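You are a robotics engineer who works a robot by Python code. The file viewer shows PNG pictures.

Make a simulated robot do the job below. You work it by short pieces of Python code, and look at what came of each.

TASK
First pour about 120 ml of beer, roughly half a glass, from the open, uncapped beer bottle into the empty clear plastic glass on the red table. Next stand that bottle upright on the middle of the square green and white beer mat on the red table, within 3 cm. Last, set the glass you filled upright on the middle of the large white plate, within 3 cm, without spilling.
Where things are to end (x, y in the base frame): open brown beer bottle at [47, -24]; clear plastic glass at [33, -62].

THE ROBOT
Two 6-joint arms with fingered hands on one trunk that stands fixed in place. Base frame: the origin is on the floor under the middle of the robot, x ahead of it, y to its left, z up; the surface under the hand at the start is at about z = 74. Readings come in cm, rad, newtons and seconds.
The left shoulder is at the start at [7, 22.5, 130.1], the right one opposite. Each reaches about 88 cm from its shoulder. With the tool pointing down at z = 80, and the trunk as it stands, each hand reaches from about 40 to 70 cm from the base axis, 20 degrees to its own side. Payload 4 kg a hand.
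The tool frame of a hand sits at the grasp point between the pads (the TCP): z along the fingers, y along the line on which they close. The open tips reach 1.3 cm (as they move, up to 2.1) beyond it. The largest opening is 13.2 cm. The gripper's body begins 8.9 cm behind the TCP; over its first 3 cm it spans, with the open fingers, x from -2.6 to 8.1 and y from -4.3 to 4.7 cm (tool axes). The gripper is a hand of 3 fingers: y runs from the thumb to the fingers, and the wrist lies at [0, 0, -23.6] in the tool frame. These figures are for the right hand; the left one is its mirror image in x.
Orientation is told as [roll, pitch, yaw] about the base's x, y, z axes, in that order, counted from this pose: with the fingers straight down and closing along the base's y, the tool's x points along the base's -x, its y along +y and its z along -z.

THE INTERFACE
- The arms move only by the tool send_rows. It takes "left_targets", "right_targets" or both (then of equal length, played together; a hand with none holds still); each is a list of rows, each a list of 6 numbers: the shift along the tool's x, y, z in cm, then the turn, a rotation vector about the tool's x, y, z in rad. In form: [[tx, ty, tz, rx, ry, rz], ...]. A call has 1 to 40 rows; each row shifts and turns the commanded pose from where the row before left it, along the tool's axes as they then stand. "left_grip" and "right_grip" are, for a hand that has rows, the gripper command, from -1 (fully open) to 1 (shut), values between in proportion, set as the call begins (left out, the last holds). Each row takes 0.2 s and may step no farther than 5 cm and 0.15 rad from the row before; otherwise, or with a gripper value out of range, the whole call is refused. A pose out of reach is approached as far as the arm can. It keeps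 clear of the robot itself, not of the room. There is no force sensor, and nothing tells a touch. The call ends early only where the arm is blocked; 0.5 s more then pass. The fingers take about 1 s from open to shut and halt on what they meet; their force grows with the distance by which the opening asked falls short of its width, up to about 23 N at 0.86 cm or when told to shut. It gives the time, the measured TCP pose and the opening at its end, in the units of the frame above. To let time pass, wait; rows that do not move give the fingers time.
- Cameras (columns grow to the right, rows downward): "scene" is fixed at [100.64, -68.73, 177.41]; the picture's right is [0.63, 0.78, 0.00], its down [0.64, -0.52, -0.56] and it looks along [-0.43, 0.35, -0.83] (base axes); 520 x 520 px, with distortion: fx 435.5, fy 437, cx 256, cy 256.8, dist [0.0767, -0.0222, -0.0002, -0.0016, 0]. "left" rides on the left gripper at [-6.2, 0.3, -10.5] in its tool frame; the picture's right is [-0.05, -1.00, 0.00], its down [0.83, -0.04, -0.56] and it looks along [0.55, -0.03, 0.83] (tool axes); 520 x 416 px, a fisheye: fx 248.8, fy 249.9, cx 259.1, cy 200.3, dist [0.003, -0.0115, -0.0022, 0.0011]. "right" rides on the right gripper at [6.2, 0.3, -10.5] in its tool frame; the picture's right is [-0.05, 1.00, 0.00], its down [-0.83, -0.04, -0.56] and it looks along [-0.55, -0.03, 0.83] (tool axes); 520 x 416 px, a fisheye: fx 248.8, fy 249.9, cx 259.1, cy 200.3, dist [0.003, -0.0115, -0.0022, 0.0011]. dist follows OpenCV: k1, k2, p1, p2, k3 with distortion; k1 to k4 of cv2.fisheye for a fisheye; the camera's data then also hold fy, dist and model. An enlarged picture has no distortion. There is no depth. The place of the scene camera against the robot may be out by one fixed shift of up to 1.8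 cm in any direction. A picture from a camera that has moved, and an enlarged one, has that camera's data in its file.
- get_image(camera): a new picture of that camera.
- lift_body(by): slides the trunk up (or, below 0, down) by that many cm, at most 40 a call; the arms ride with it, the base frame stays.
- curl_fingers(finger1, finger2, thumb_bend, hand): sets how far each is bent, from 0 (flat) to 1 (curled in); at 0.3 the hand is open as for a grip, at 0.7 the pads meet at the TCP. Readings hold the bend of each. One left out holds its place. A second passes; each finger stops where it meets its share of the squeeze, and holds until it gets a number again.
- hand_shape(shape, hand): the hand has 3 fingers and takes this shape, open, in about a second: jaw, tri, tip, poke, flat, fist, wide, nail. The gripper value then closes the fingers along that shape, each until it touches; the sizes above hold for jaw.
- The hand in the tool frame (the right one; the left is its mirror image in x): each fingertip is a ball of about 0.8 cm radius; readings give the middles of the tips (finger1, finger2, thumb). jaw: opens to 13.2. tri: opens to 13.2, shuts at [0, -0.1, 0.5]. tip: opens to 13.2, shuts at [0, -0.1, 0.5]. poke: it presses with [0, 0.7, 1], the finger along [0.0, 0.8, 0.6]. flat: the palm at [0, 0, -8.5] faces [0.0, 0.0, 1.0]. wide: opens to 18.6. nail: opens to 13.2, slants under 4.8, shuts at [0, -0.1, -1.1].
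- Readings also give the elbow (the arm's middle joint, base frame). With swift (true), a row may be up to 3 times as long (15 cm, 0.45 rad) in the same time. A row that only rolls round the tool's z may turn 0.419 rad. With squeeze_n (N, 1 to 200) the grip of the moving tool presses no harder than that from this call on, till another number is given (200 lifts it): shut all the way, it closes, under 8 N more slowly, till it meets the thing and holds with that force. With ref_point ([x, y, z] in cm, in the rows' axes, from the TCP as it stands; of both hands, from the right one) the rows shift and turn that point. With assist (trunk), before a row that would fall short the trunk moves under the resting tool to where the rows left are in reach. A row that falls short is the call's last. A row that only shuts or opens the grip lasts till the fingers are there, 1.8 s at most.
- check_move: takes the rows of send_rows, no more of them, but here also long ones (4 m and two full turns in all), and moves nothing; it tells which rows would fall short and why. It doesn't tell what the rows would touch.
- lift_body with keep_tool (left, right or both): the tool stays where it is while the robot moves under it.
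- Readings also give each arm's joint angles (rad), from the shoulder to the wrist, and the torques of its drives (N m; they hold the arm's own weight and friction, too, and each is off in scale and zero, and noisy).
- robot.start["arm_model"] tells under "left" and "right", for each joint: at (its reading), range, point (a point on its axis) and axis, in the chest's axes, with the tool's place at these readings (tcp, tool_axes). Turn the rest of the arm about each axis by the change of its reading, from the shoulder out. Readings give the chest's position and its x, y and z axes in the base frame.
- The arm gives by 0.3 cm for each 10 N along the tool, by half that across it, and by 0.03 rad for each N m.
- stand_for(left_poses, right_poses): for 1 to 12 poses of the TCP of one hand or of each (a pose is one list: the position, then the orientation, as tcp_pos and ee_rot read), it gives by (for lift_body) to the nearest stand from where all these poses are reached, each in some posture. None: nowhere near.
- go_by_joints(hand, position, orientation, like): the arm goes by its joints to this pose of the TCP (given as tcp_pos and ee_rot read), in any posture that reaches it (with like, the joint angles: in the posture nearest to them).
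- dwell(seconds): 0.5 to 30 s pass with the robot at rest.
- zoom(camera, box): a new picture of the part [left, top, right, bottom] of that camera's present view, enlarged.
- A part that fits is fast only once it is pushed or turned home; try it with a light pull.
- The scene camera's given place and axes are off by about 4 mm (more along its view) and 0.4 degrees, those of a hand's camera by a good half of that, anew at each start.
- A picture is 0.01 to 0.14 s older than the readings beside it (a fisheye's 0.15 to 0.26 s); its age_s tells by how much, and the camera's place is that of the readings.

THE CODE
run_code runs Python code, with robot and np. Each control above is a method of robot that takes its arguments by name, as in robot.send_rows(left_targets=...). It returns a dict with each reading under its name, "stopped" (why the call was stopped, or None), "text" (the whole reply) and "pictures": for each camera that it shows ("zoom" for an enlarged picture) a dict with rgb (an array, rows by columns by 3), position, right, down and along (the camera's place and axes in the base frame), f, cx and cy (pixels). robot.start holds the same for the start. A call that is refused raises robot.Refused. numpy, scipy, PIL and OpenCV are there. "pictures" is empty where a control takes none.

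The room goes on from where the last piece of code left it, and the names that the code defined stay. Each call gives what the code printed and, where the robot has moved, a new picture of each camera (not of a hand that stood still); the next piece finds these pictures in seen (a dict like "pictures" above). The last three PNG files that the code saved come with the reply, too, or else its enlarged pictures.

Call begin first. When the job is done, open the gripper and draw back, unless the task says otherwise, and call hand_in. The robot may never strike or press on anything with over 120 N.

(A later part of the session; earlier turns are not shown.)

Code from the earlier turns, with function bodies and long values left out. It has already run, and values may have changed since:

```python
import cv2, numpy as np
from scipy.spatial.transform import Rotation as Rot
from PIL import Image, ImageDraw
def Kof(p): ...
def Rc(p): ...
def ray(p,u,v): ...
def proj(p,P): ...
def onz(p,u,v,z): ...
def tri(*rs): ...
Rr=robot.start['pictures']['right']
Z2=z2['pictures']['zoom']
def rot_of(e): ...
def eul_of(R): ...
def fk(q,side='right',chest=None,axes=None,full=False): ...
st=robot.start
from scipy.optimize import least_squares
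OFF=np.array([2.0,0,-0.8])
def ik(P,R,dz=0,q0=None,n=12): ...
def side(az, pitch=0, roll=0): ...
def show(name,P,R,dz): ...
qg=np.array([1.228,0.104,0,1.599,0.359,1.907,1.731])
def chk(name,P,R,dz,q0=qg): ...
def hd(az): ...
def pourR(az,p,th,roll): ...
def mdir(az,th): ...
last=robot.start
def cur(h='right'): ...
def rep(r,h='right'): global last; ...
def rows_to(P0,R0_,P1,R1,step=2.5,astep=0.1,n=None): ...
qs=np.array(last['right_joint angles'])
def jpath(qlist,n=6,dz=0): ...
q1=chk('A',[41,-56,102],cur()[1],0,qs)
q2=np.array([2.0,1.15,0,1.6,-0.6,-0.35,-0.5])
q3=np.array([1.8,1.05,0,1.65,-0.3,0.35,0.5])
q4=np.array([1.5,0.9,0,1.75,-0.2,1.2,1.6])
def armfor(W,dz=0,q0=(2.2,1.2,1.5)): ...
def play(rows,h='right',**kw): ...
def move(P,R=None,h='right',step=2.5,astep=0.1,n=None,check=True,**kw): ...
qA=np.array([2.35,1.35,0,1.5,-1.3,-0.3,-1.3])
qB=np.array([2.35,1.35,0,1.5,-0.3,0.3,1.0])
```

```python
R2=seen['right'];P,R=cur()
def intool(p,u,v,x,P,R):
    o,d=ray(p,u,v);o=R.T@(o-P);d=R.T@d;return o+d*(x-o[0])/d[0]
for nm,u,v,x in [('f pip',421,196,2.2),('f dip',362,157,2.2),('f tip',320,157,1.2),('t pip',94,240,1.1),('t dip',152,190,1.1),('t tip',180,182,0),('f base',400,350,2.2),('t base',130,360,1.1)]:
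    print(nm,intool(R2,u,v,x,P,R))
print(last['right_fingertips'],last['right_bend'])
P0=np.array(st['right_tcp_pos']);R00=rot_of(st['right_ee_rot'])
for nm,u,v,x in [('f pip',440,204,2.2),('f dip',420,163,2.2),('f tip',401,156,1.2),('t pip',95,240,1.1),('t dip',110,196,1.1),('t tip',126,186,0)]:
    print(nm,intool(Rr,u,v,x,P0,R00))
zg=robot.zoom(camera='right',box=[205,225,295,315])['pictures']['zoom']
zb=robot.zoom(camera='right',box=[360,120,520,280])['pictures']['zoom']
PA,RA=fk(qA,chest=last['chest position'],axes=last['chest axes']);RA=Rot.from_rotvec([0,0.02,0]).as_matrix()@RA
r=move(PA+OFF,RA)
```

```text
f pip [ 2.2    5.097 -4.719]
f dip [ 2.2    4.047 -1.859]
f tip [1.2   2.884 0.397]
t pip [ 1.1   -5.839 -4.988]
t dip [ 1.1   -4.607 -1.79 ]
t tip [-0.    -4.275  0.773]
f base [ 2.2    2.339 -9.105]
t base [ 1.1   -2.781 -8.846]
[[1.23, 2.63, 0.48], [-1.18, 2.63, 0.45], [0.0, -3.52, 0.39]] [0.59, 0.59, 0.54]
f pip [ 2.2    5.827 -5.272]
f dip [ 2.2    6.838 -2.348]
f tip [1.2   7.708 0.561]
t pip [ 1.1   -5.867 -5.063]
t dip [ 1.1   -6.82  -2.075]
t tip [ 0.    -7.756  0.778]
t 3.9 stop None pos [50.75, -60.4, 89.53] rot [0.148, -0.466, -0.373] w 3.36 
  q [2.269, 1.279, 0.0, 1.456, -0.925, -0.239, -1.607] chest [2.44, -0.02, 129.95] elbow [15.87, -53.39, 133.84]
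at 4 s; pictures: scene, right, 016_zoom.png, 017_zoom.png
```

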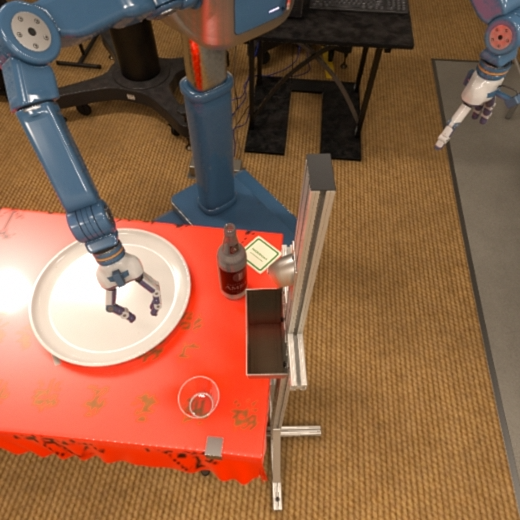

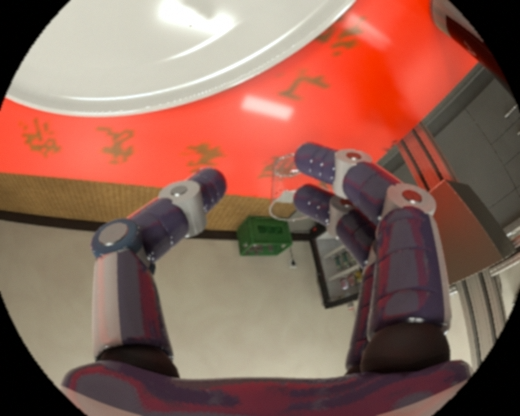

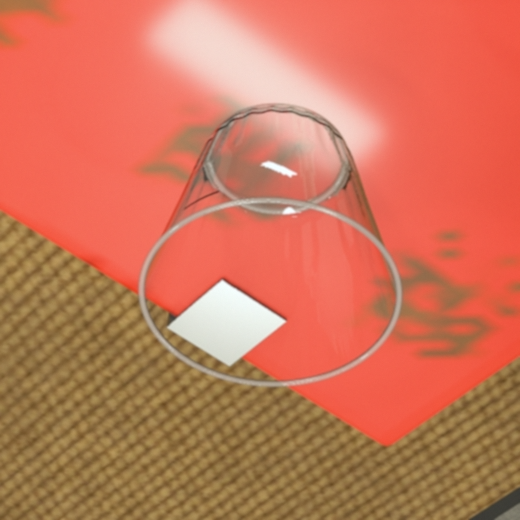

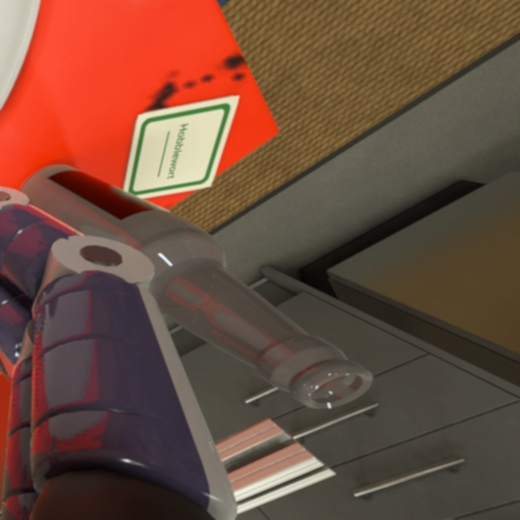

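```python
def fkb(q,full=False):
    P,R,pts=fk(q,chest=last['chest position'],axes=last['chest axes'],full=True)
    return P+OFF,Rot.from_rotvec([0,0.02,0]).as_matrix()@R
print(fkb(last['right_joint angles'])[0])
qB=np.array([2.27,1.28,0,1.5,-0.4,0.35,1.0])
for q in jpath([last['right_joint angles'],qB],5):
    P,R=fkb(q);print(P.round(0),R[:,2].round(2),R[:,0].round(2))
P,R=fkb(qB)
r=rep(robot.go_by_joints(hand='right',position=[float(x) for x in P],orientation=[float(x) for x in eul_of(R)],like=[float(x) for x in qB]))
print(r['text'][:300])
```

```text
[ 50.987 -60.341  89.548]
[ 53. -61.  91.] [ 0.56 -0.05 -0.82] [-0.46  0.81 -0.36]
[ 55. -61.  92.] [ 0.64 -0.09 -0.76] [ 0.06  1.   -0.07]
[ 56. -63.  94.] [ 0.71 -0.15 -0.69] [0.49 0.81 0.32]
[ 57. -64.  95.] [ 0.74 -0.23 -0.63] [0.67 0.33 0.67]
[ 58. -66.  97.] [ 0.76 -0.33 -0.56] [ 0.51 -0.24  0.83]
t 8.2 stop None pos [57.42, -66.13, 96.7] rot [-0.041, 0.976, 2.692] w 3.36 
  q [2.276, 1.283, 0.0, 1.499, -0.41, 0.344, 1.005] chest [2.45, -0.01, 129.94] elbow [16.03, -53.65, 133.68]
clock: 8.2
left_tcp_pos: [65.93, 22.51, 106.03]
left_ee_rot: [0.001, 0.0, -0.001]
left_grip_width: 13.21
left_shape: jaw
left_bend: [0.3, 0.3, 0.3]
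left_fingertips: [[-1.21, 7.43, 0.42], [1.18, 7.4, 0.52], [-0.08, -7.51, 0.44]]
left_joint angles: [2.173, 0.0, 0.0, 1.183, 0.0, -0.972, 1.573]
left_joi
at 8 s; pictures: scene, right
```

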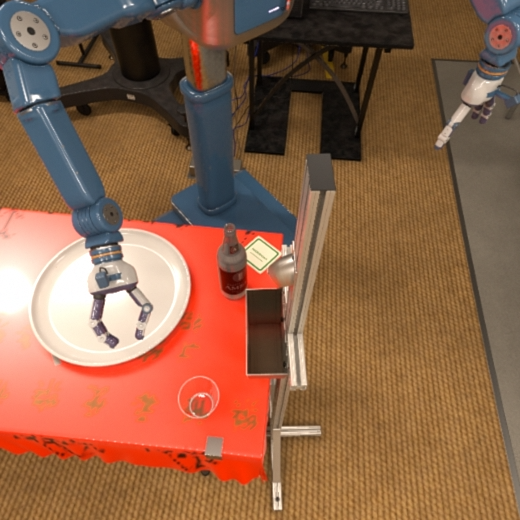

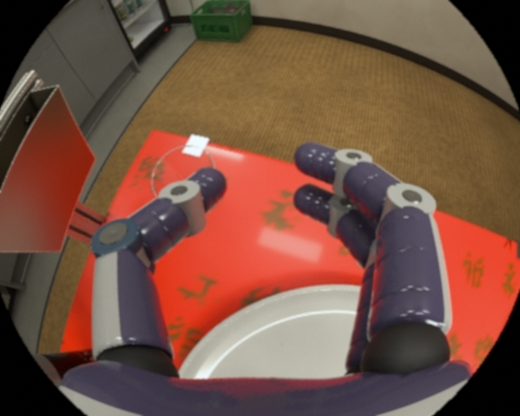

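```python
r=move([55,-60,86],side(-5,18),right_grip=-1)
def zm(cam,P,half=40):
    p=robot.get_image(camera=cam)['pictures'][cam];u,v=proj(p,P)[0];H,W=p['rgb'].shape[:2]
    u=min(max(u,half),W-half);v=min(max(v,half),H-half)
    return robot.zoom(camera=cam,box=[int(u-half),int(v-half),int(u+half),int(v+half)])['pictures']['zoom']
zg2=zm('right',[71,-60.4,78],60)
zs=zm('scene',[71,-60.4,78],43)
```

```text
t 10.3 stop None pos [55.28, -60.07, 86.1] rot [-0.006, 1.254, 3.04] w 13.21 
  q [1.417, 0.88, 0.0, 1.22, -0.859, 1.185, 1.855] chest [2.49, -0.11, 130.08] elbow [26.83, -47.38, 123.96]
at 10 s; pictures: scene, right, 026_zoom.png, 028_zoom.png
```

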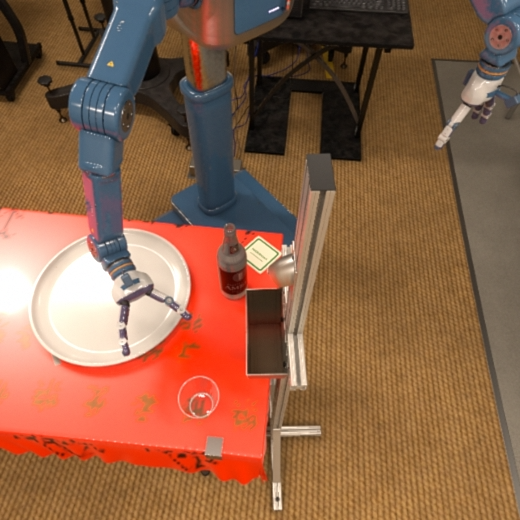

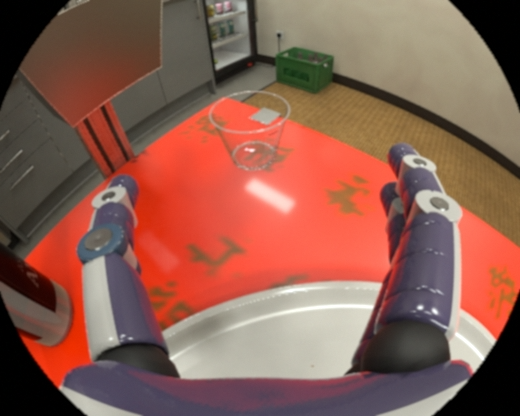

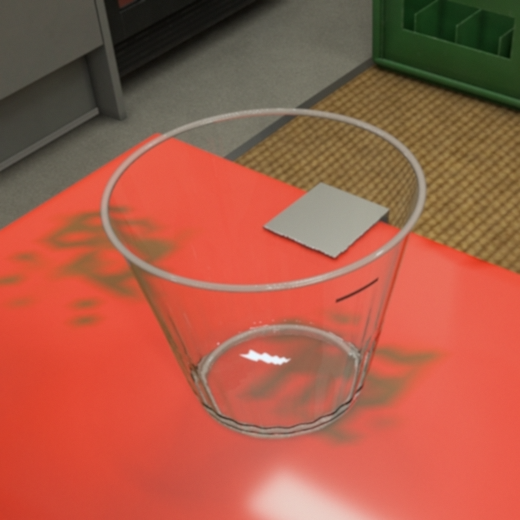

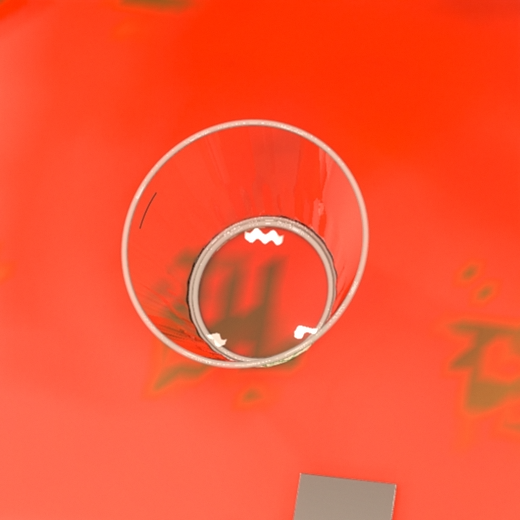

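```python
def circ(c,r,n=360):
    t=np.linspace(0,2*np.pi,n,endpoint=False);return np.c_[c[0]+r*np.cos(t),c[1]+r*np.sin(t),np.full(n,c[2])]
def fitcirc(obs,x0,fixz=None):
    def f(x):
        res=[]
        for p,pts in obs:
            for u,v in pts:
                z=x[2] if fixz is None else fixz
                Q=onz(p,u,v,z);res.append(np.hypot(*(Q[:2]-x[:2]))-x[3])
        if fixz is not None: res.append(x[2]-fixz)
        return res
    s=least_squares(f,x0);return s.x,np.abs(s.fun).max()
rim2=[(104,210),(423,195),(280,111),(255,289),(150,146),(380,131),(140,264),(380,253)]
rim1=[(142,292),(401,297),(270,201),(270,384),(180,227),(360,226),(180,359),(370,354)]
rimS=[(125,252),(366,235),(250,123),(242,364),(160,160),(330,158),(158,332),(330,327)]
print('rim hand',fitcirc([(zg2,rim2),(zg,rim1)],[71,-60,81,4.4]))
print('rim all',fitcirc([(zg2,rim2),(zg,rim1),(zs,rimS)],[71,-60,81,4.4]))
print('rim 2+S',fitcirc([(zg2,rim2),(zs,rimS)],[71,-60,81,4.4]))
b2=[(198,378),(360,362),(280,327),(275,425),(228,342),(335,337),(222,414),(335,408)]
b1=[(208,160),(347,163),(277,112),(277,211),(228,124),(327,124),(228,197),(330,196)]
bS=[(195,295),(331,288),(263,222),(260,360),(215,243),(312,241),(215,341),(310,338)]
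print('base hand',fitcirc([(zg2,b2),(zg,b1)],[71,-60,75,2.7]))
print('base all',fitcirc([(zg2,b2),(zg,b1),(zs,bS)],[71,-60,75,2.7]))
print('base 2+S',fitcirc([(zg2,b2),(zs,bS)],[71,-60,75,2.7]))
print('mark',tri(ray(zg2,336,301),ray(zs,156,192),ray(zg,218,192)),tri(ray(zg2,378,279),ray(zs,140,228),ray(zg,184,208)))
print('clip',tri(ray(zg2,264,228),ray(zg,287,321),ray(zs,397,484)),tri(ray(zg2,336,257),ray(zg,223,279),ray(zs,301,474)))
print('table corner',tri(ray(zg2,160,133),ray(zg,386,445),ray(Z2,330,424)))
```

```text
rim hand (array([ 72.268, -60.477,  80.407,   4.512]), np.float64(0.14792490791255908))
rim all (array([ 71.014, -60.5  ,  81.279,   4.326]), np.float64(0.38799725503823))
rim 2+S (array([ 70.89 , -60.607,  81.222,   4.314]), np.float64(0.20940060404908323))
base hand (array([ 72.76 , -60.508,  73.109,   2.699]), np.float64(0.22654561430763254))
base all (array([ 70.926, -60.486,  74.87 ,   2.551]), np.float64(0.37770078534333873))
base 2+S (array([ 70.843, -60.591,  74.778,   2.537]), np.float64(0.20907294533887377))
mark (array([ 67.149, -61.964,  80.385]), [0.14, 0.18, 0.23]) (array([ 67.87 , -63.154,  80.35 ]), [0.12, 0.18, 0.22])
clip (array([ 79.683, -60.684,  74.621]), [0.19, 0.33, 0.2]) (array([ 77.201, -63.159,  74.655]), [0.14, 0.34, 0.26])
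table corner (array([ 88.279, -56.566,  74.265]), [0.34, 0.15, 0.25])
at 10 s; pictures: none, as the robot has not moved
```

```python
G=np.array([70.9,-60.6]);B=np.array([50.8,-35.9])
p=8
for az in [15,25,35,45]:
    R=side(az,p)
    chk('pre %d'%az,np.r_[B,85]-9*R[:,2],R,0)
    chk('grasp %d'%az,np.r_[B,85]+3.5*R[:,2],R,0)
    chk('mat %d'%az,np.r_[47,-23.6,85]+3.5*R[:,2],R,0)
    chk('matback %d'%az,np.r_[47,-23.6,85]-7*R[:,2],R,0)
for dz in [0,-10,-15]:
  for az in [-25,-40,-55]:
        q=qg
        for th,zm_ in [(0,104),(45,97),(70,89),(90,85)]:
            M=np.array([71,-60.4,zm_])-mdir(az,90)*(2+(12 if th==0 else 0));R=pourR(az,p,th,0)
            q=chk('pour az%d th%d'%(az,th),M-16*mdir(az,th)+3.5*R[:,2],R,dz,q)
```

```text
pre 15 dz 0 [ 1.27  0.79  0.    1.71 -1.07  1.79  1.37] elbow [ 28. -45. 120.] err 0.0 0.00
grasp 15 dz 0 [ 1.32  0.53  0.    1.51 -0.78  1.63  1.55] elbow [ 33. -39. 120.] err 0.0 0.00
mat 15 dz 0 [ 1.29  0.21  0.    1.74 -0.49  1.85  1.42] elbow [ 37. -29. 119.] err 0.0 0.00
matback 15 dz 0 [ 1.22  0.41  0.    1.93 -0.77  2.01  1.22] elbow [ 34. -35. 117.] err 0.1 0.04
pre 25 dz 0 [ 1.29  0.87  0.    1.56 -1.3   1.68  1.46] elbow [ 26. -47. 121.] err 0.0 0.00
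grasp 25 dz 0 [ 1.31  0.58  0.    1.42 -1.    1.59  1.59] elbow [ 32. -40. 120.] err 0.0 0.00
mat 25 dz 0 [ 1.31  0.31  0.    1.69 -0.76  1.76  1.38] elbow [ 36. -32. 119.] err 0.0 0.00
matback 25 dz 0 [ 1.24  0.55  0.    1.84 -1.04  1.87  1.2 ] elbow [ 32. -39. 118.] err 0.0 0.00
pre 35 dz 0 [ 1.28  0.89  0.    1.38 -1.48  1.66  1.6 ] elbow [ 26. -47. 121.] err 0.0 0.00
grasp 35 dz 0 [ 1.29  0.61  0.    1.3  -1.2   1.57  1.66] elbow [ 32. -41. 120.] err 0.0 0.00
mat 35 dz 0 [ 1.32  0.38  0.    1.62 -0.99  1.66  1.38] elbow [ 35. -35. 120.] err 0.0 0.00
matback 35 dz 0 [ 1.29  0.67  0.    1.73 -1.29  1.71  1.25] elbow [ 31. -42. 120.] err 0.0 0.00
pre 45 dz 0 [ 1.22  0.86  0.    1.15 -1.59  1.7   1.75] elbow [ 26. -47. 120.] err 0.0 0.00
grasp 45 dz 0 [ 1.25  0.61  0.    1.15 -1.37  1.58  1.76] elbow [ 31. -41. 119.] err 0.0 0.00
mat 45 dz 0 [ 1.33  0.43  0.    1.54 -1.21  1.59  1.43] elbow [ 35. -36. 120.] err 0.0 0.00
matback 45 dz 0 [ 1.33  0.72  0.    1.6  -1.5   1.61  1.37] elbow [ 30. -44. 121.] err 0.0 0.00
pour az-25 th0 dz 0 [ 0.97  0.65  0.    0.19 -0.26  0.44  2.12] elbow [ 26. -42. 113.] err 2.3 0.18
pour az-25 th45 dz 0 [ 0.95  0.62  0.    0.19 -0.03  0.4   1.15] elbow [ 27. -41. 112.] err 3.0 0.22
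pour az-25 th70 dz 0 [0.93 0.64 0.   0.19 0.01 0.37 0.71] elbow [ 26. -42. 112.] err 4.8 0.31
pour az-25 th90 dz 0 [0.93 0.66 0.   0.19 0.03 0.4  0.35] elbow [ 26. -42. 112.] err 4.5 0.31
pour az-40 th0 dz 0 [0.89 0.59 0.   0.19 0.27 0.57 1.73] elbow [ 26. -40. 111.] err 0.2 0.02
pour az-40 th45 dz 0 [0.9  0.56 0.   0.19 0.49 0.53 0.76] elbow [ 27. -39. 111.] err 1.0 0.10
pour az-40 th70 dz 0 [0.86 0.59 0.   0.19 0.47 0.5  0.38] elbow [ 25. -40. 110.] err 2.0 0.19
pour az-40 th90 dz 0 [0.86 0.6  0.   0.19 0.48 0.55 0.03] elbow [ 25. -41. 110.] err 1.7 0.18
pour az-55 th0 dz 0 [1.18 0.53 0.   0.69 0.57 0.87 1.46] elbow [ 32. -39. 117.] err 0.0 0.00
pour az-55 th45 dz 0 [0.89 0.46 0.   0.19 1.   0.73 0.37] elbow [ 28. -37. 109.] err 0.2 0.03
pour az-55 th70 dz 0 [0.83 0.49 0.   0.19 0.96 0.73 0.02] elbow [ 26. -38. 109.] err 0.6 0.09
pour az-55 th90 dz 0 [ 0.82  0.5   0.    0.19  0.95  0.8  -0.31] elbow [ 26. -38. 109.] err 0.4 0.06
pour az-25 th0 dz -10 [ 1.26  0.76  0.    0.5  -0.5   0.71  2.14] elbow [ 29. -45. 110.] err 0.0 0.00
pour az-25 th45 dz -10 [ 1.11  0.68  0.    0.34 -0.19  0.65  1.21] elbow [ 28. -43. 106.] err 0.0 0.00
pour az-25 th70 dz -10 [ 0.99  0.7   0.    0.19 -0.09  0.51  0.78] elbow [ 26. -43. 104.] err 1.2 0.11
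pour az-25 th90 dz -10 [ 1.    0.71  0.    0.19 -0.07  0.55  0.42] elbow [ 26. -43. 104.] err 1.1 0.11
pour az-40 th0 dz -10 [ 1.55  0.75  0.    0.98 -0.08  0.86  1.63] elbow [ 31. -45. 117.] err 0.0 0.00
pour az-40 th45 dz -10 [1.41 0.66 0.   0.85 0.18 0.87 0.78] elbow [ 32. -42. 113.] err 0.0 0.00
pour az-40 th70 dz -10 [1.22 0.66 0.   0.65 0.25 0.86 0.4 ] elbow [ 30. -42. 108.] err 0.0 0.00
pour az-40 th90 dz -10 [1.24 0.68 0.   0.68 0.23 0.91 0.06] elbow [ 30. -43. 109.] err 0.0 0.00
pour az-55 th0 dz -10 [1.64 0.68 0.   1.17 0.34 1.01 1.38] elbow [ 32. -43. 119.] err 0.0 0.00
pour az-55 th45 dz -10 [1.49 0.57 0.   1.   0.57 1.02 0.55] elbow [ 34. -40. 115.] err 0.0 0.00
pour az-55 th70 dz -10 [1.37 0.59 0.   0.92 0.59 1.05 0.18] elbow [ 33. -40. 112.] err 0.0 0.00
pour az-55 th90 dz -10 [ 1.4   0.61  0.    0.96  0.55  1.12 -0.15] elbow [ 33. -41. 113.] err 0.0 0.00
pour az-25 th0 dz -15 [ 1.57  0.84  0.    0.79 -0.61  0.74  1.99] elbow [ 29. -46. 112.] err 0.0 0.00
pour az-25 th45 dz -15 [ 1.47  0.76  0.    0.75 -0.34  0.77  1.08] elbow [ 30. -45. 110.] err 0.0 0.00
pour az-25 th70 dz -15 [ 1.08  0.73  0.    0.27 -0.19  0.64  0.81] elbow [ 27. -44. 101.] err 0.0 0.00
pour az-25 th90 dz -15 [ 1.05  0.74  0.    0.22 -0.15  0.65  0.47] elbow [ 26. -44. 101.] err 0.0 0.00
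pour az-40 th0 dz -15 [ 1.78  0.84  0.    1.15 -0.14  0.85  1.49] elbow [ 29. -47. 117.] err 0.0 0.00
pour az-40 th45 dz -15 [1.64 0.73 0.   1.06 0.09 0.91 0.69] elbow [ 31. -44. 114.] err 0.0 0.00
pour az-40 th70 dz -15 [1.49 0.74 0.   0.93 0.11 0.94 0.34] elbow [ 31. -44. 110.] err 0.0 0.00
pour az-40 th90 dz -15 [ 1.51  0.76  0.    0.94  0.09  0.99 -0.01] elbow [ 30. -45. 111.] err 0.0 0.00
pour az-55 th0 dz -15 [1.84 0.76 0.   1.32 0.28 1.04 1.27] elbow [ 31. -45. 118.] err 0.0 0.00
pour az-55 th45 dz -15 [1.69 0.64 0.   1.18 0.49 1.07 0.49] elbow [ 33. -42. 115.] err 0.0 0.00
pour az-55 th70 dz -15 [1.59 0.66 0.   1.13 0.48 1.12 0.13] elbow [ 33. -42. 113.] err 0.0 0.00
pour az-55 th90 dz -15 [ 1.62  0.69  0.    1.16  0.44  1.18 -0.21] elbow [ 32. -43. 113.] err 0.0 0.00
at 10 s; pictures: none, as the robot has not moved
```

```python
r=move([42,-56,88],side(10,14))
Rg=side(25,8)
r=move(np.r_[B,85]-13*Rg[:,2]+[0,0,1],Rg)
zb1=robot.zoom(camera='right',box=[160,0,360,200])['pictures']['zoom']
zb2=zm('scene',np.r_[B,88],50)
```

```text
t 12.5 stop None pos [41.76, -56.11, 87.96] rot [0.026, 1.325, -2.941] w 13.21 
  q [1.396, 1.157, 0.0, 1.382, -1.342, 1.471, 1.714] chest [2.44, -0.12, 130.08] elbow [19.15, -51.99, 124.78]
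t 14.5 stop None pos [39.1, -41.21, 87.92] rot [-0.034, 1.428, -2.735] w 13.21 
  q [1.311, 0.99, 0.0, 1.602, -1.431, 1.688, 1.424] chest [2.46, -0.11, 130.08] elbow [23.33, -49.83, 122.62]
at 14 s; pictures: scene, right, 034_zoom.png, 036_zoom.png
```

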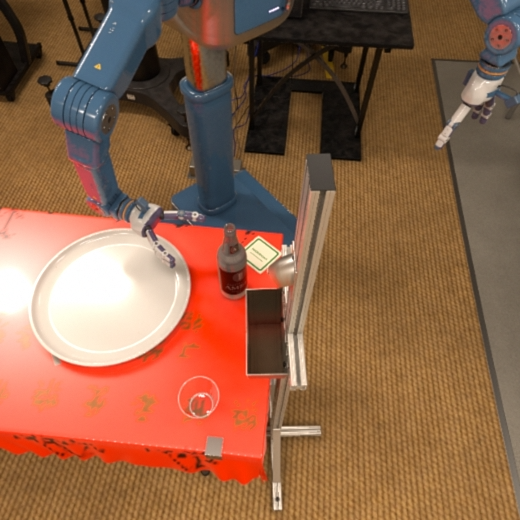

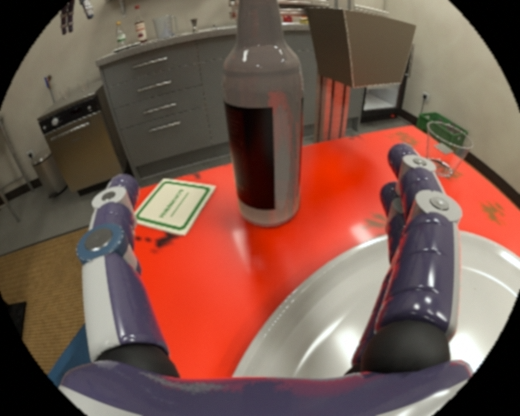

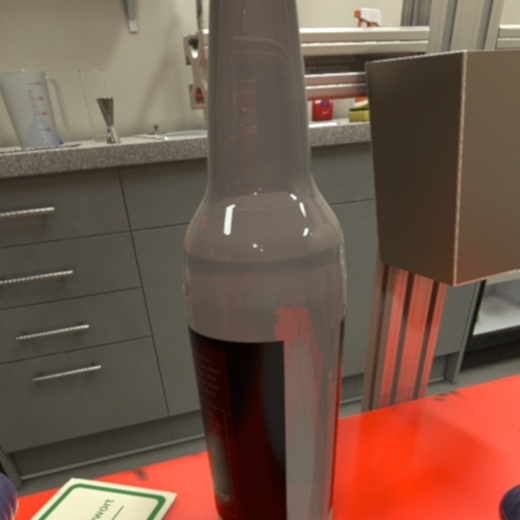

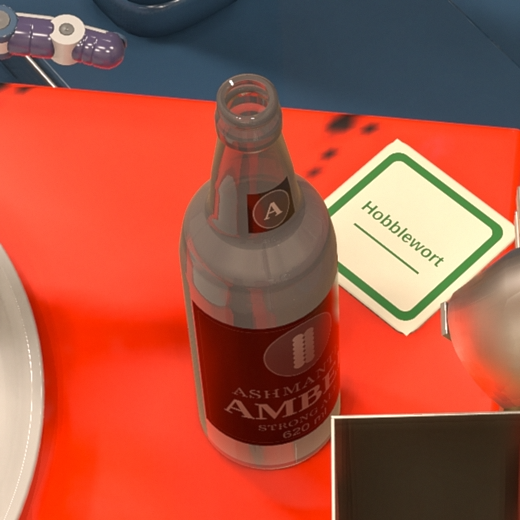

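```python
R3=seen['right']
def enh(rgb,lo=None,hi=None,scale=1):
    a=rgb.astype(float);lo=np.percentile(a,2) if lo is None else lo;hi=np.percentile(a,98) if hi is None else hi
    im=Image.fromarray(np.clip((a-lo)/(hi-lo)*255,0,255).astype(np.uint8))
    return im.resize((int(im.width*scale),int(im.height*scale)),Image.BICUBIC)
zz=robot.zoom(camera='right',box=[210,0,310,100])['pictures']['zoom']
enh(cv2.GaussianBlur(zz['rgb'],(0,0),1.2),60,140,1.5).save('a.png')
zz2=zm('scene',np.r_[B,96],25)
enh(cv2.GaussianBlur(zz2['rgb'],(0,0),1.2),60,170,1.5).save('b.png')
# outline: distance from axis of tangent rays
def axdist(p,u,v,C):
    o,d=ray(p,u,v);t=((C-o[:2])@d[:2])/(d[:2]@d[:2]);Q=o+t*d
    return round(float(np.cross(d[:2]/np.linalg.norm(d[:2]),Q[:2]-C)),2),round(float(Q[2]),1)
for l,r_ in [((209,5),(296,5)),((208,100),(306,100)),((207,175),(310,170)),((200,208),(322,198)),((188,235),(338,225)),((185,265),(343,255)),((189,330),(344,320)),((215,500),(334,500))]:
    print(axdist(zb1,*l,B),axdist(zb1,*r_,B))
print(fitcirc([(zb2,[(218,100),(277,101),(248,75),(247,124)]),(zb,[(290,390),(373,376),(335,408),(325,360)])],[51,-36,101,1.3]))
print(onz(R3,270,226,74.3),R3['position'])
print('mat',[onz(R3,*x,74.4) for x in [(163,178),(215,185),(186,235),(134,223)]])
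print('matS',[onz(zb2,*x,74.4) for x in [(396,140),(407,334)]])
```

```text
(1.05, 98.1) (-1.77, 98.0)
(1.37, 95.9) (-2.13, 95.7)
(1.68, 93.7) (-2.32, 93.7)
(2.09, 92.7) (-2.81, 92.8)
(2.71, 91.8) (-3.49, 91.8)
(3.01, 90.7) (-3.77, 90.8)
(3.26, 88.1) (-3.99, 88.1)
(3.24, 77.8) (-4.14, 77.5)
(array([ 51.136, -36.206, 100.974,   1.534]), np.float64(0.45399063493954706))
[ 48.21  -37.605  74.3  ] [ 30.7  -45.61  95.52]
mat [array([ 50.9  , -18.413,  74.4  ]), array([ 52.309, -27.481,  74.4  ]), array([ 43.085, -29.215,  74.4  ]), array([ 41.634, -21.156,  74.4  ])]
matS [array([ 41.478, -19.971,  74.4  ]), array([ 51.841, -27.655,  74.4  ])]
at 14 s; pictures: a.png, b.png
```

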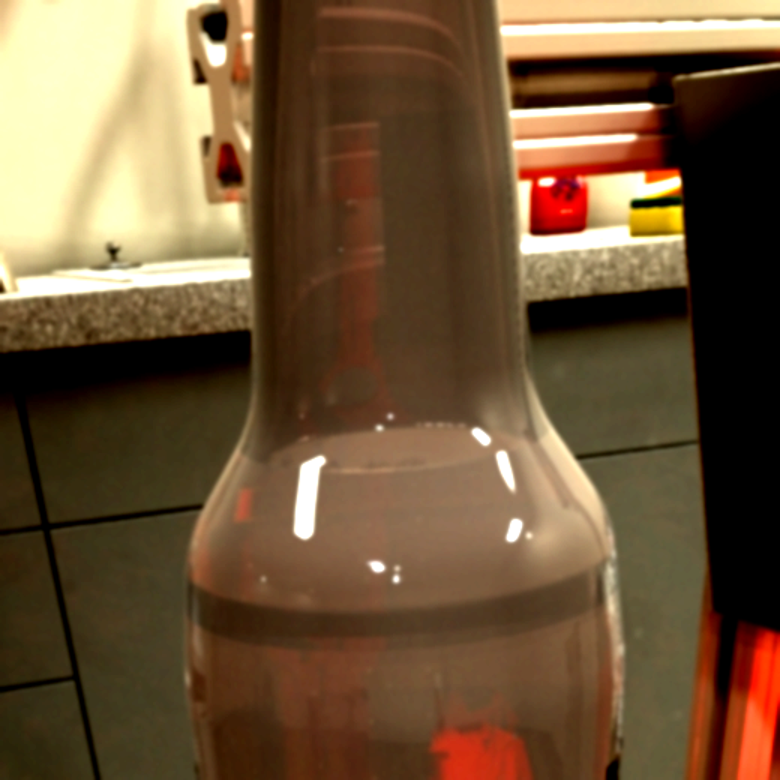

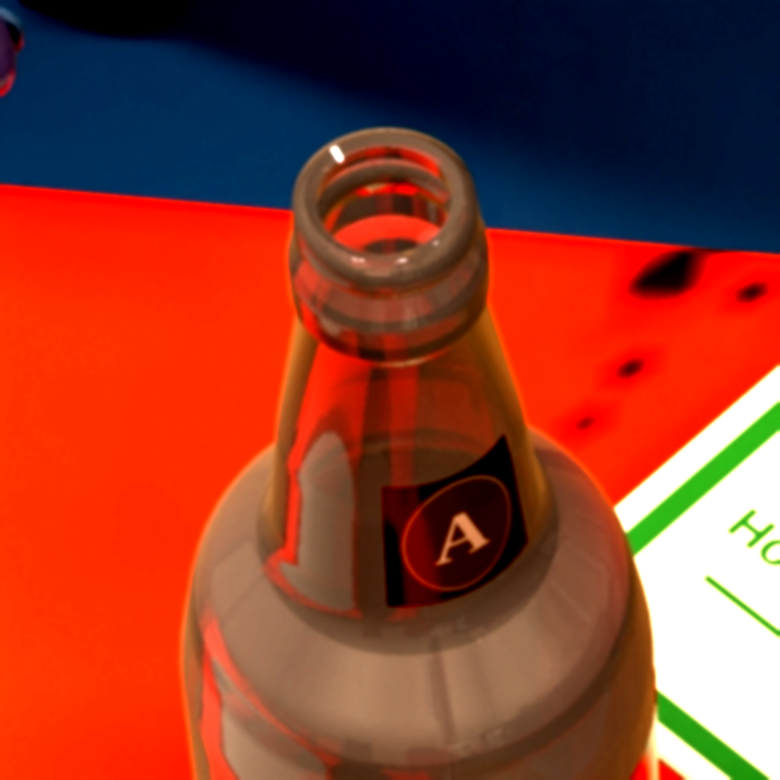

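```python
B=np.array([51.05,-36.15]);ZT=74.3
prof_h=np.array([0,0.6,14,16.5,17.5,18.5,19.4,21.5,23.7,24.2,26.8]);prof_r=np.array([3.3,3.66,3.64,3.4,3.1,2.45,2.0,1.75,1.42,1.45,1.33])
hs=np.arange(0.65,26.8,0.1);ri=np.interp(hs,prof_h,prof_r)-np.interp(hs,[0,20,26.8],[.3,.33,.45])
def Vb(th,head=0):
    th=np.radians(th);zl=26.8*np.cos(th)-0.88*np.sin(th)+head
    d=np.clip((zl-hs*np.cos(th))/np.sin(th)/ri,-1,1)
    return (ri**2*(np.pi-np.arccos(d)+d*np.sqrt(1-d*d))).sum()*.1
print('cap',(np.pi*ri**2).sum()*.1,'to 16.4',(np.pi*ri[hs<16.4]**2).sum()*.1,'to 18.5',(np.pi*ri[hs<18.5]**2).sum()*.1)
for th in [30,40,50,55,60,65,68,70,72,74,76,78,80,82,84,86,88,90]:
    t=np.radians(th);print(th,round(Vb(th)),round(Vb(th,.3)),'base below mouth %.1f'%(26.5*np.cos(t)+3.66*np.sin(t)))
```

```text
cap 640.7863045046772 to 16.4 546.6982979337563 to 18.5 595.5080857291681
30 639 640 base below mouth 24.8
40 639 640 base below mouth 22.7
50 638 639 base below mouth 19.8
55 637 639 base below mouth 18.2
60 636 638 base below mouth 16.4
65 635 637 base below mouth 14.5
68 634 636 base below mouth 13.3
70 632 636 base below mouth 12.5
72 626 634 base below mouth 11.7
74 616 627 base below mouth 10.8
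76 600 616 base below mouth 10.0
78 577 597 base below mouth 9.1
80 542 568 base below mouth 8.2
82 488 522 base below mouth 7.3
84 421 460 base below mouth 6.4
86 349 389 base below mouth 5.5
88 275 315 base below mouth 4.6
90 202 242 base below mouth 3.7
at 14 s; pictures: none, as the robot has not moved
```

```python
Rg=side(28,4);Cg=np.r_[B,85.4]
r=move(Cg-8*Rg[:,2],Rg,step=1.5)
if r: r=move(Cg+0*Rg[:,2],Rg,step=1.2)
p=robot.get_image(camera='right')['pictures']['right']
def overlay(p,sets,fn,scale=2):
    im=Image.fromarray(p['rgb']).resize((p['rgb'].shape[1]*scale,p['rgb'].shape[0]*scale),Image.BICUBIC);d=ImageDraw.Draw(im)
    for pts,col in sets:
        for u,v in proj(p,pts):
            u=(u+.5)*scale;v=(v+.5)*scale;d.ellipse([u-1,v-1,u+1,v+1],fill=col)
    im.save(fn)
overlay(p,[(circ(np.r_[B,z],3.65,90),'lime') for z in (75,80,85.4,88)],'a.png')
```

```text
t 15.7 stop None pos [44.23, -39.84, 85.93] rot [-0.011, 1.504, -2.666] w 13.21 
  q [1.197, 0.775, 0.0, 1.398, -1.239, 1.798, 1.553] chest [2.52, -0.1, 130.08] elbow [27.28, -45.14, 118.8]
t 18.2 stop None pos [50.85, -36.08, 85.48] rot [-0.023, 1.505, -2.677] w 13.21 
  q [1.243, 0.63, 0.0, 1.356, -1.094, 1.716, 1.604] chest [2.48, -0.11, 130.08] elbow [30.86, -41.52, 118.98]
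at 18 s; pictures: scene, right, a.png
```

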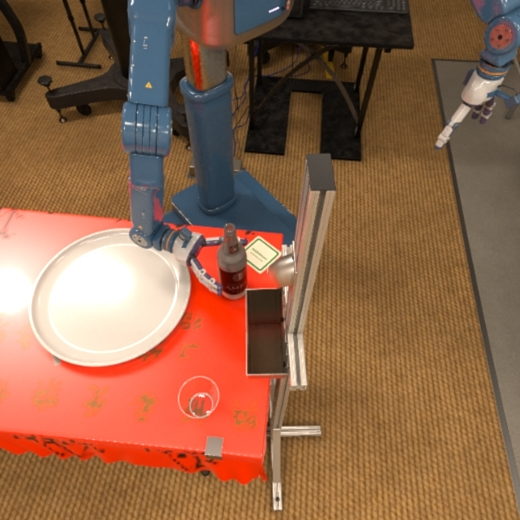

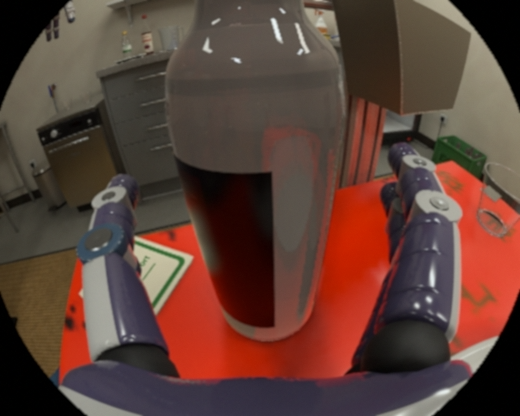

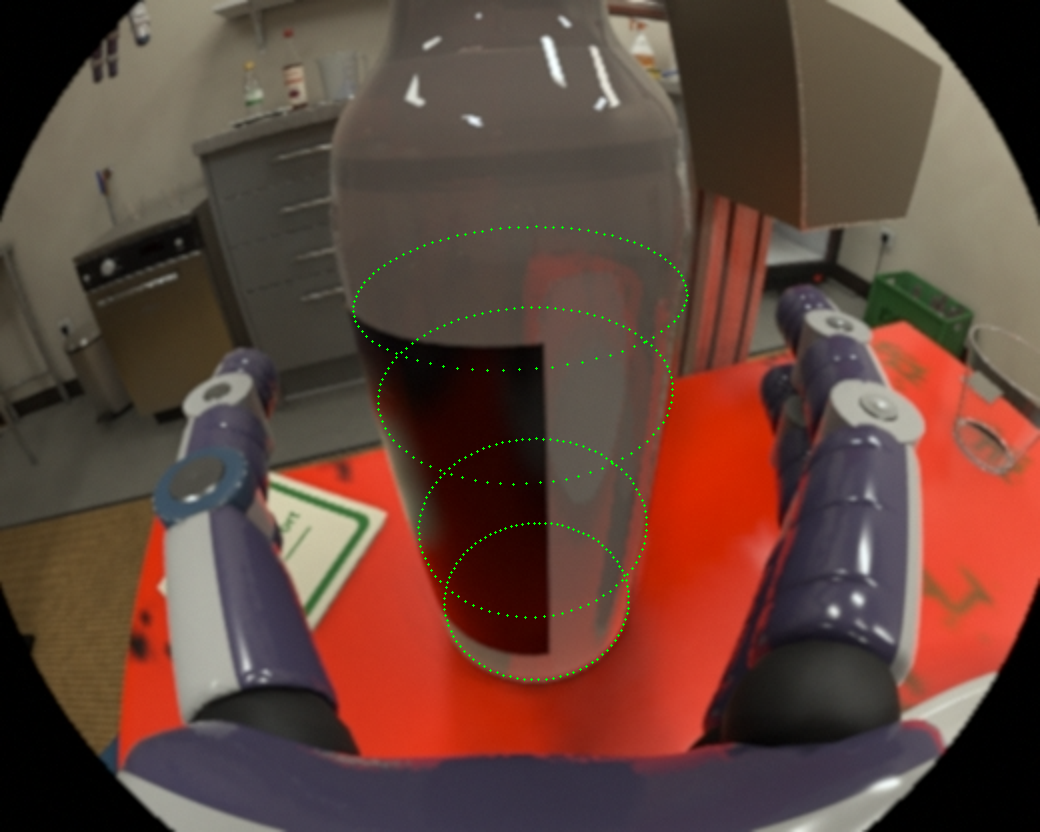

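```python
B=np.array([51.0,-36.08]);Cg=np.r_[B,85.4]
r=move(Cg+3.2*Rg[:,2],Rg,step=0.8)
Z6=[0.]*6
r=play([Z6]*3,right_grip=-0.15)
print(r['right_fingertips'],r['right_bend'],r['right_joint torques'])
P,R=cur();print('bottle in tool',R.T@(Cg-P))
zb3=zm('scene',np.r_[B,88],43)
```

```text
t 19.7 stop None pos [53.92, -34.69, 85.2] rot [0.001, 1.5, -2.651] w 13.21 
  q [1.257, 0.571, 0.0, 1.319, -1.035, 1.669, 1.634] chest [2.49, -0.1, 130.08] elbow [31.71, -40.01, 118.68]
t 21.6 stop None pos [53.86, -34.75, 85.0] rot [0.003, 1.5, -2.649] w 7.48 
  q [1.257, 0.569, 0.0, 1.318, -1.033, 1.667, 1.635] chest [2.48, -0.11, 130.08] elbow [31.71, -40.01, 118.68]
[[1.17, 4.58, 0.48], [-1.24, 4.65, 0.55], [0.04, -4.68, 0.38]] [0.47, 0.47, 0.47] [9.9, 1.53, -3.2, -2.02, -0.12, 1.82, 0.86]
bottle in tool [ 0.176 -0.171 -3.17 ]
at 22 s; pictures: scene, right, 051_zoom.png
```

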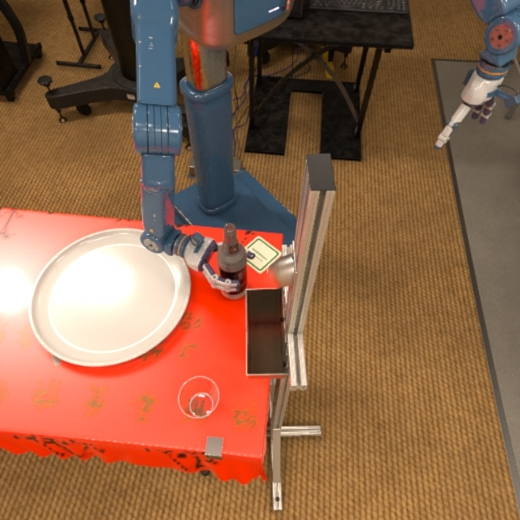

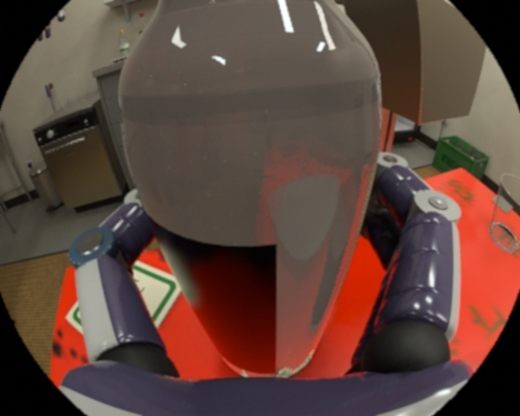

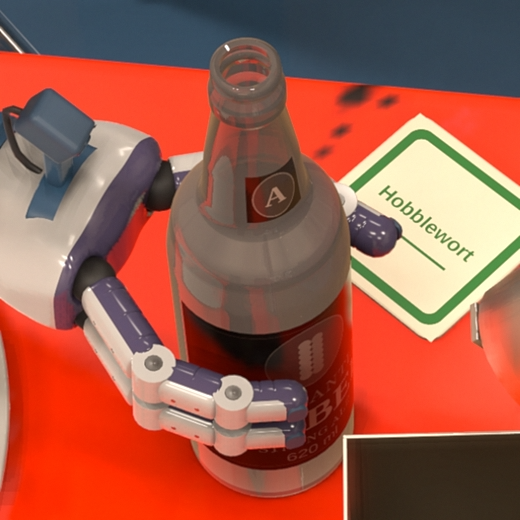

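```python
r=play([Z6]*6,right_grip=1,squeeze_n=5)
print(r['right_fingertips'],r['right_bend'])
r=play([Z6]*5,right_grip=1,squeeze_n=200)
print(r['right_fingertips'],r['right_bend'],r['right_joint torques'])
zb4=zm('scene',np.r_[B,88],43)
```

```text
t 24.2 stop None pos [53.9, -34.72, 84.99] rot [0.01, 1.498, -2.647] w 4.57 
  q [1.257, 0.569, 0.0, 1.316, -1.033, 1.667, 1.635] chest [2.5, -0.09, 130.08] elbow [31.71, -40.01, 118.68]
[[1.22, 2.62, 0.52], [-1.18, 2.72, 0.48], [0.02, -3.6, 0.39]] [0.59, 0.58, 0.53]
t 25.3 stop None pos [53.95, -34.51, 85.11] rot [0.01, 1.498, -2.647] w 4.1 
  q [1.257, 0.567, 0.0, 1.318, -1.03, 1.667, 1.634] chest [2.51, -0.07, 130.08] elbow [31.79, -39.58, 118.85]
[[1.2, 2.24, 0.39], [-1.22, 2.4, 0.4], [0.03, -2.93, 0.21]] [0.62, 0.61, 0.55] [9.53, 2.16, -2.83, -0.62, 0.16, 1.55, 0.91]
at 25 s; pictures: scene, right, 056_zoom.png
```

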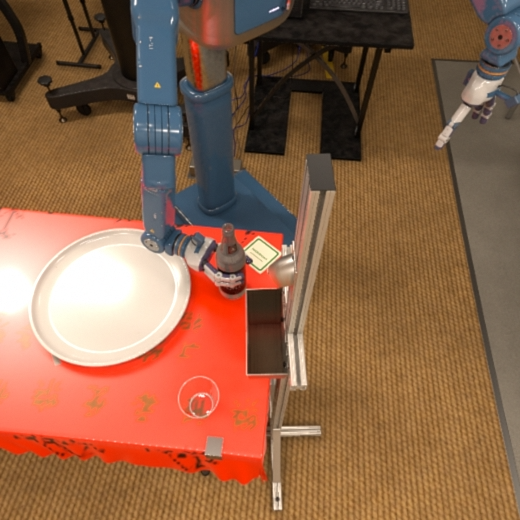

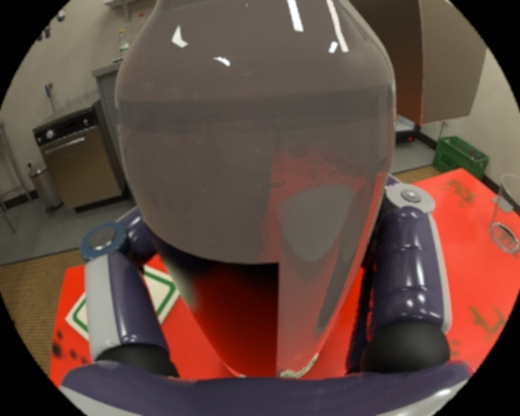

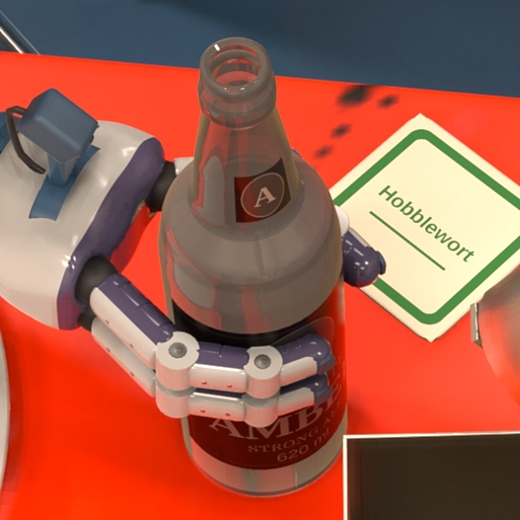

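```python
Pg,Rg1=cur();Rgrasp_img=seen['right']
r=move(Pg+[0,0,4],Rg1,step=0.6)
print(r['right_fingertips'],r['right_bend'],r['right_joint torques'])
zb5=zm('scene',np.r_[B,92],43)
```

```text
t 27.9 stop None pos [53.96, -34.73, 89.06] rot [0.076, 1.498, -2.574] w 3.87 
  q [1.414, 0.66, 0.0, 1.485, -1.145, 1.618, 1.56] chest [2.65, -0.11, 130.01] elbow [31.51, -42.2, 123.13]
[[1.26, 1.85, 0.39], [-1.13, 2.28, 0.4], [-0.02, -2.82, 0.2]] [0.64, 0.62, 0.56] [14.79, -0.64, -1.6, -2.05, -0.15, 3.59, 0.91]
at 28 s; pictures: scene, right, 061_zoom.png
```

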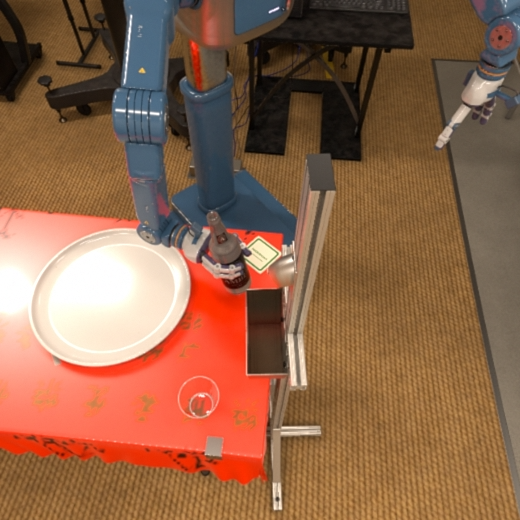

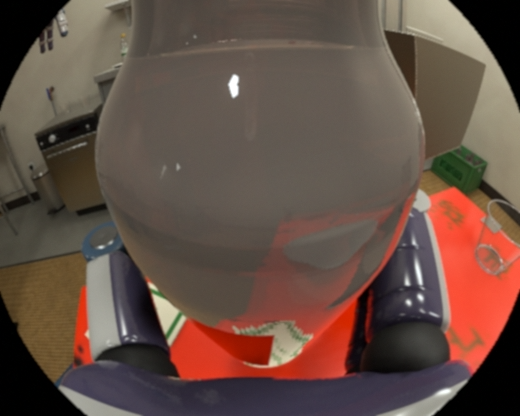

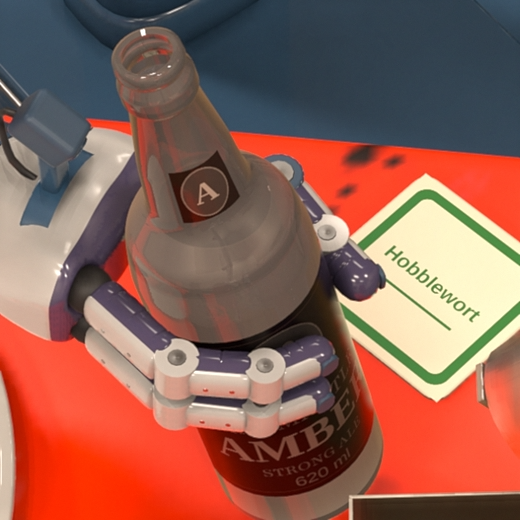

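```python
s1=zm('scene',np.r_[B,88],50)
h1=robot.get_image(camera='right')['pictures']['right']
r=rep(robot.dwell(seconds=3))
print(r['right_fingertips'],r['right_bend'],r['right_joint torques'])
s2=zm('scene',np.r_[B,88],50)
l2=zm('left',np.r_[B,88],50)
```

```text
t 30.9 stop None pos [53.96, -34.73, 89.05] rot [0.074, 1.499, -2.578] w 3.86 
  q [1.414, 0.66, 0.0, 1.485, -1.145, 1.618, 1.56] chest [2.65, -0.11, 130.01] elbow [31.51, -42.2, 123.13]
[[1.26, 1.85, 0.39], [-1.13, 2.28, 0.4], [-0.02, -2.82, 0.2]] [0.64, 0.62, 0.56] [15.0, -0.28, -2.24, -2.33, -0.17, 3.62, 1.01]
at 31 s; pictures: scene, 064_zoom.png, 068_zoom.png, 070_zoom.png
```

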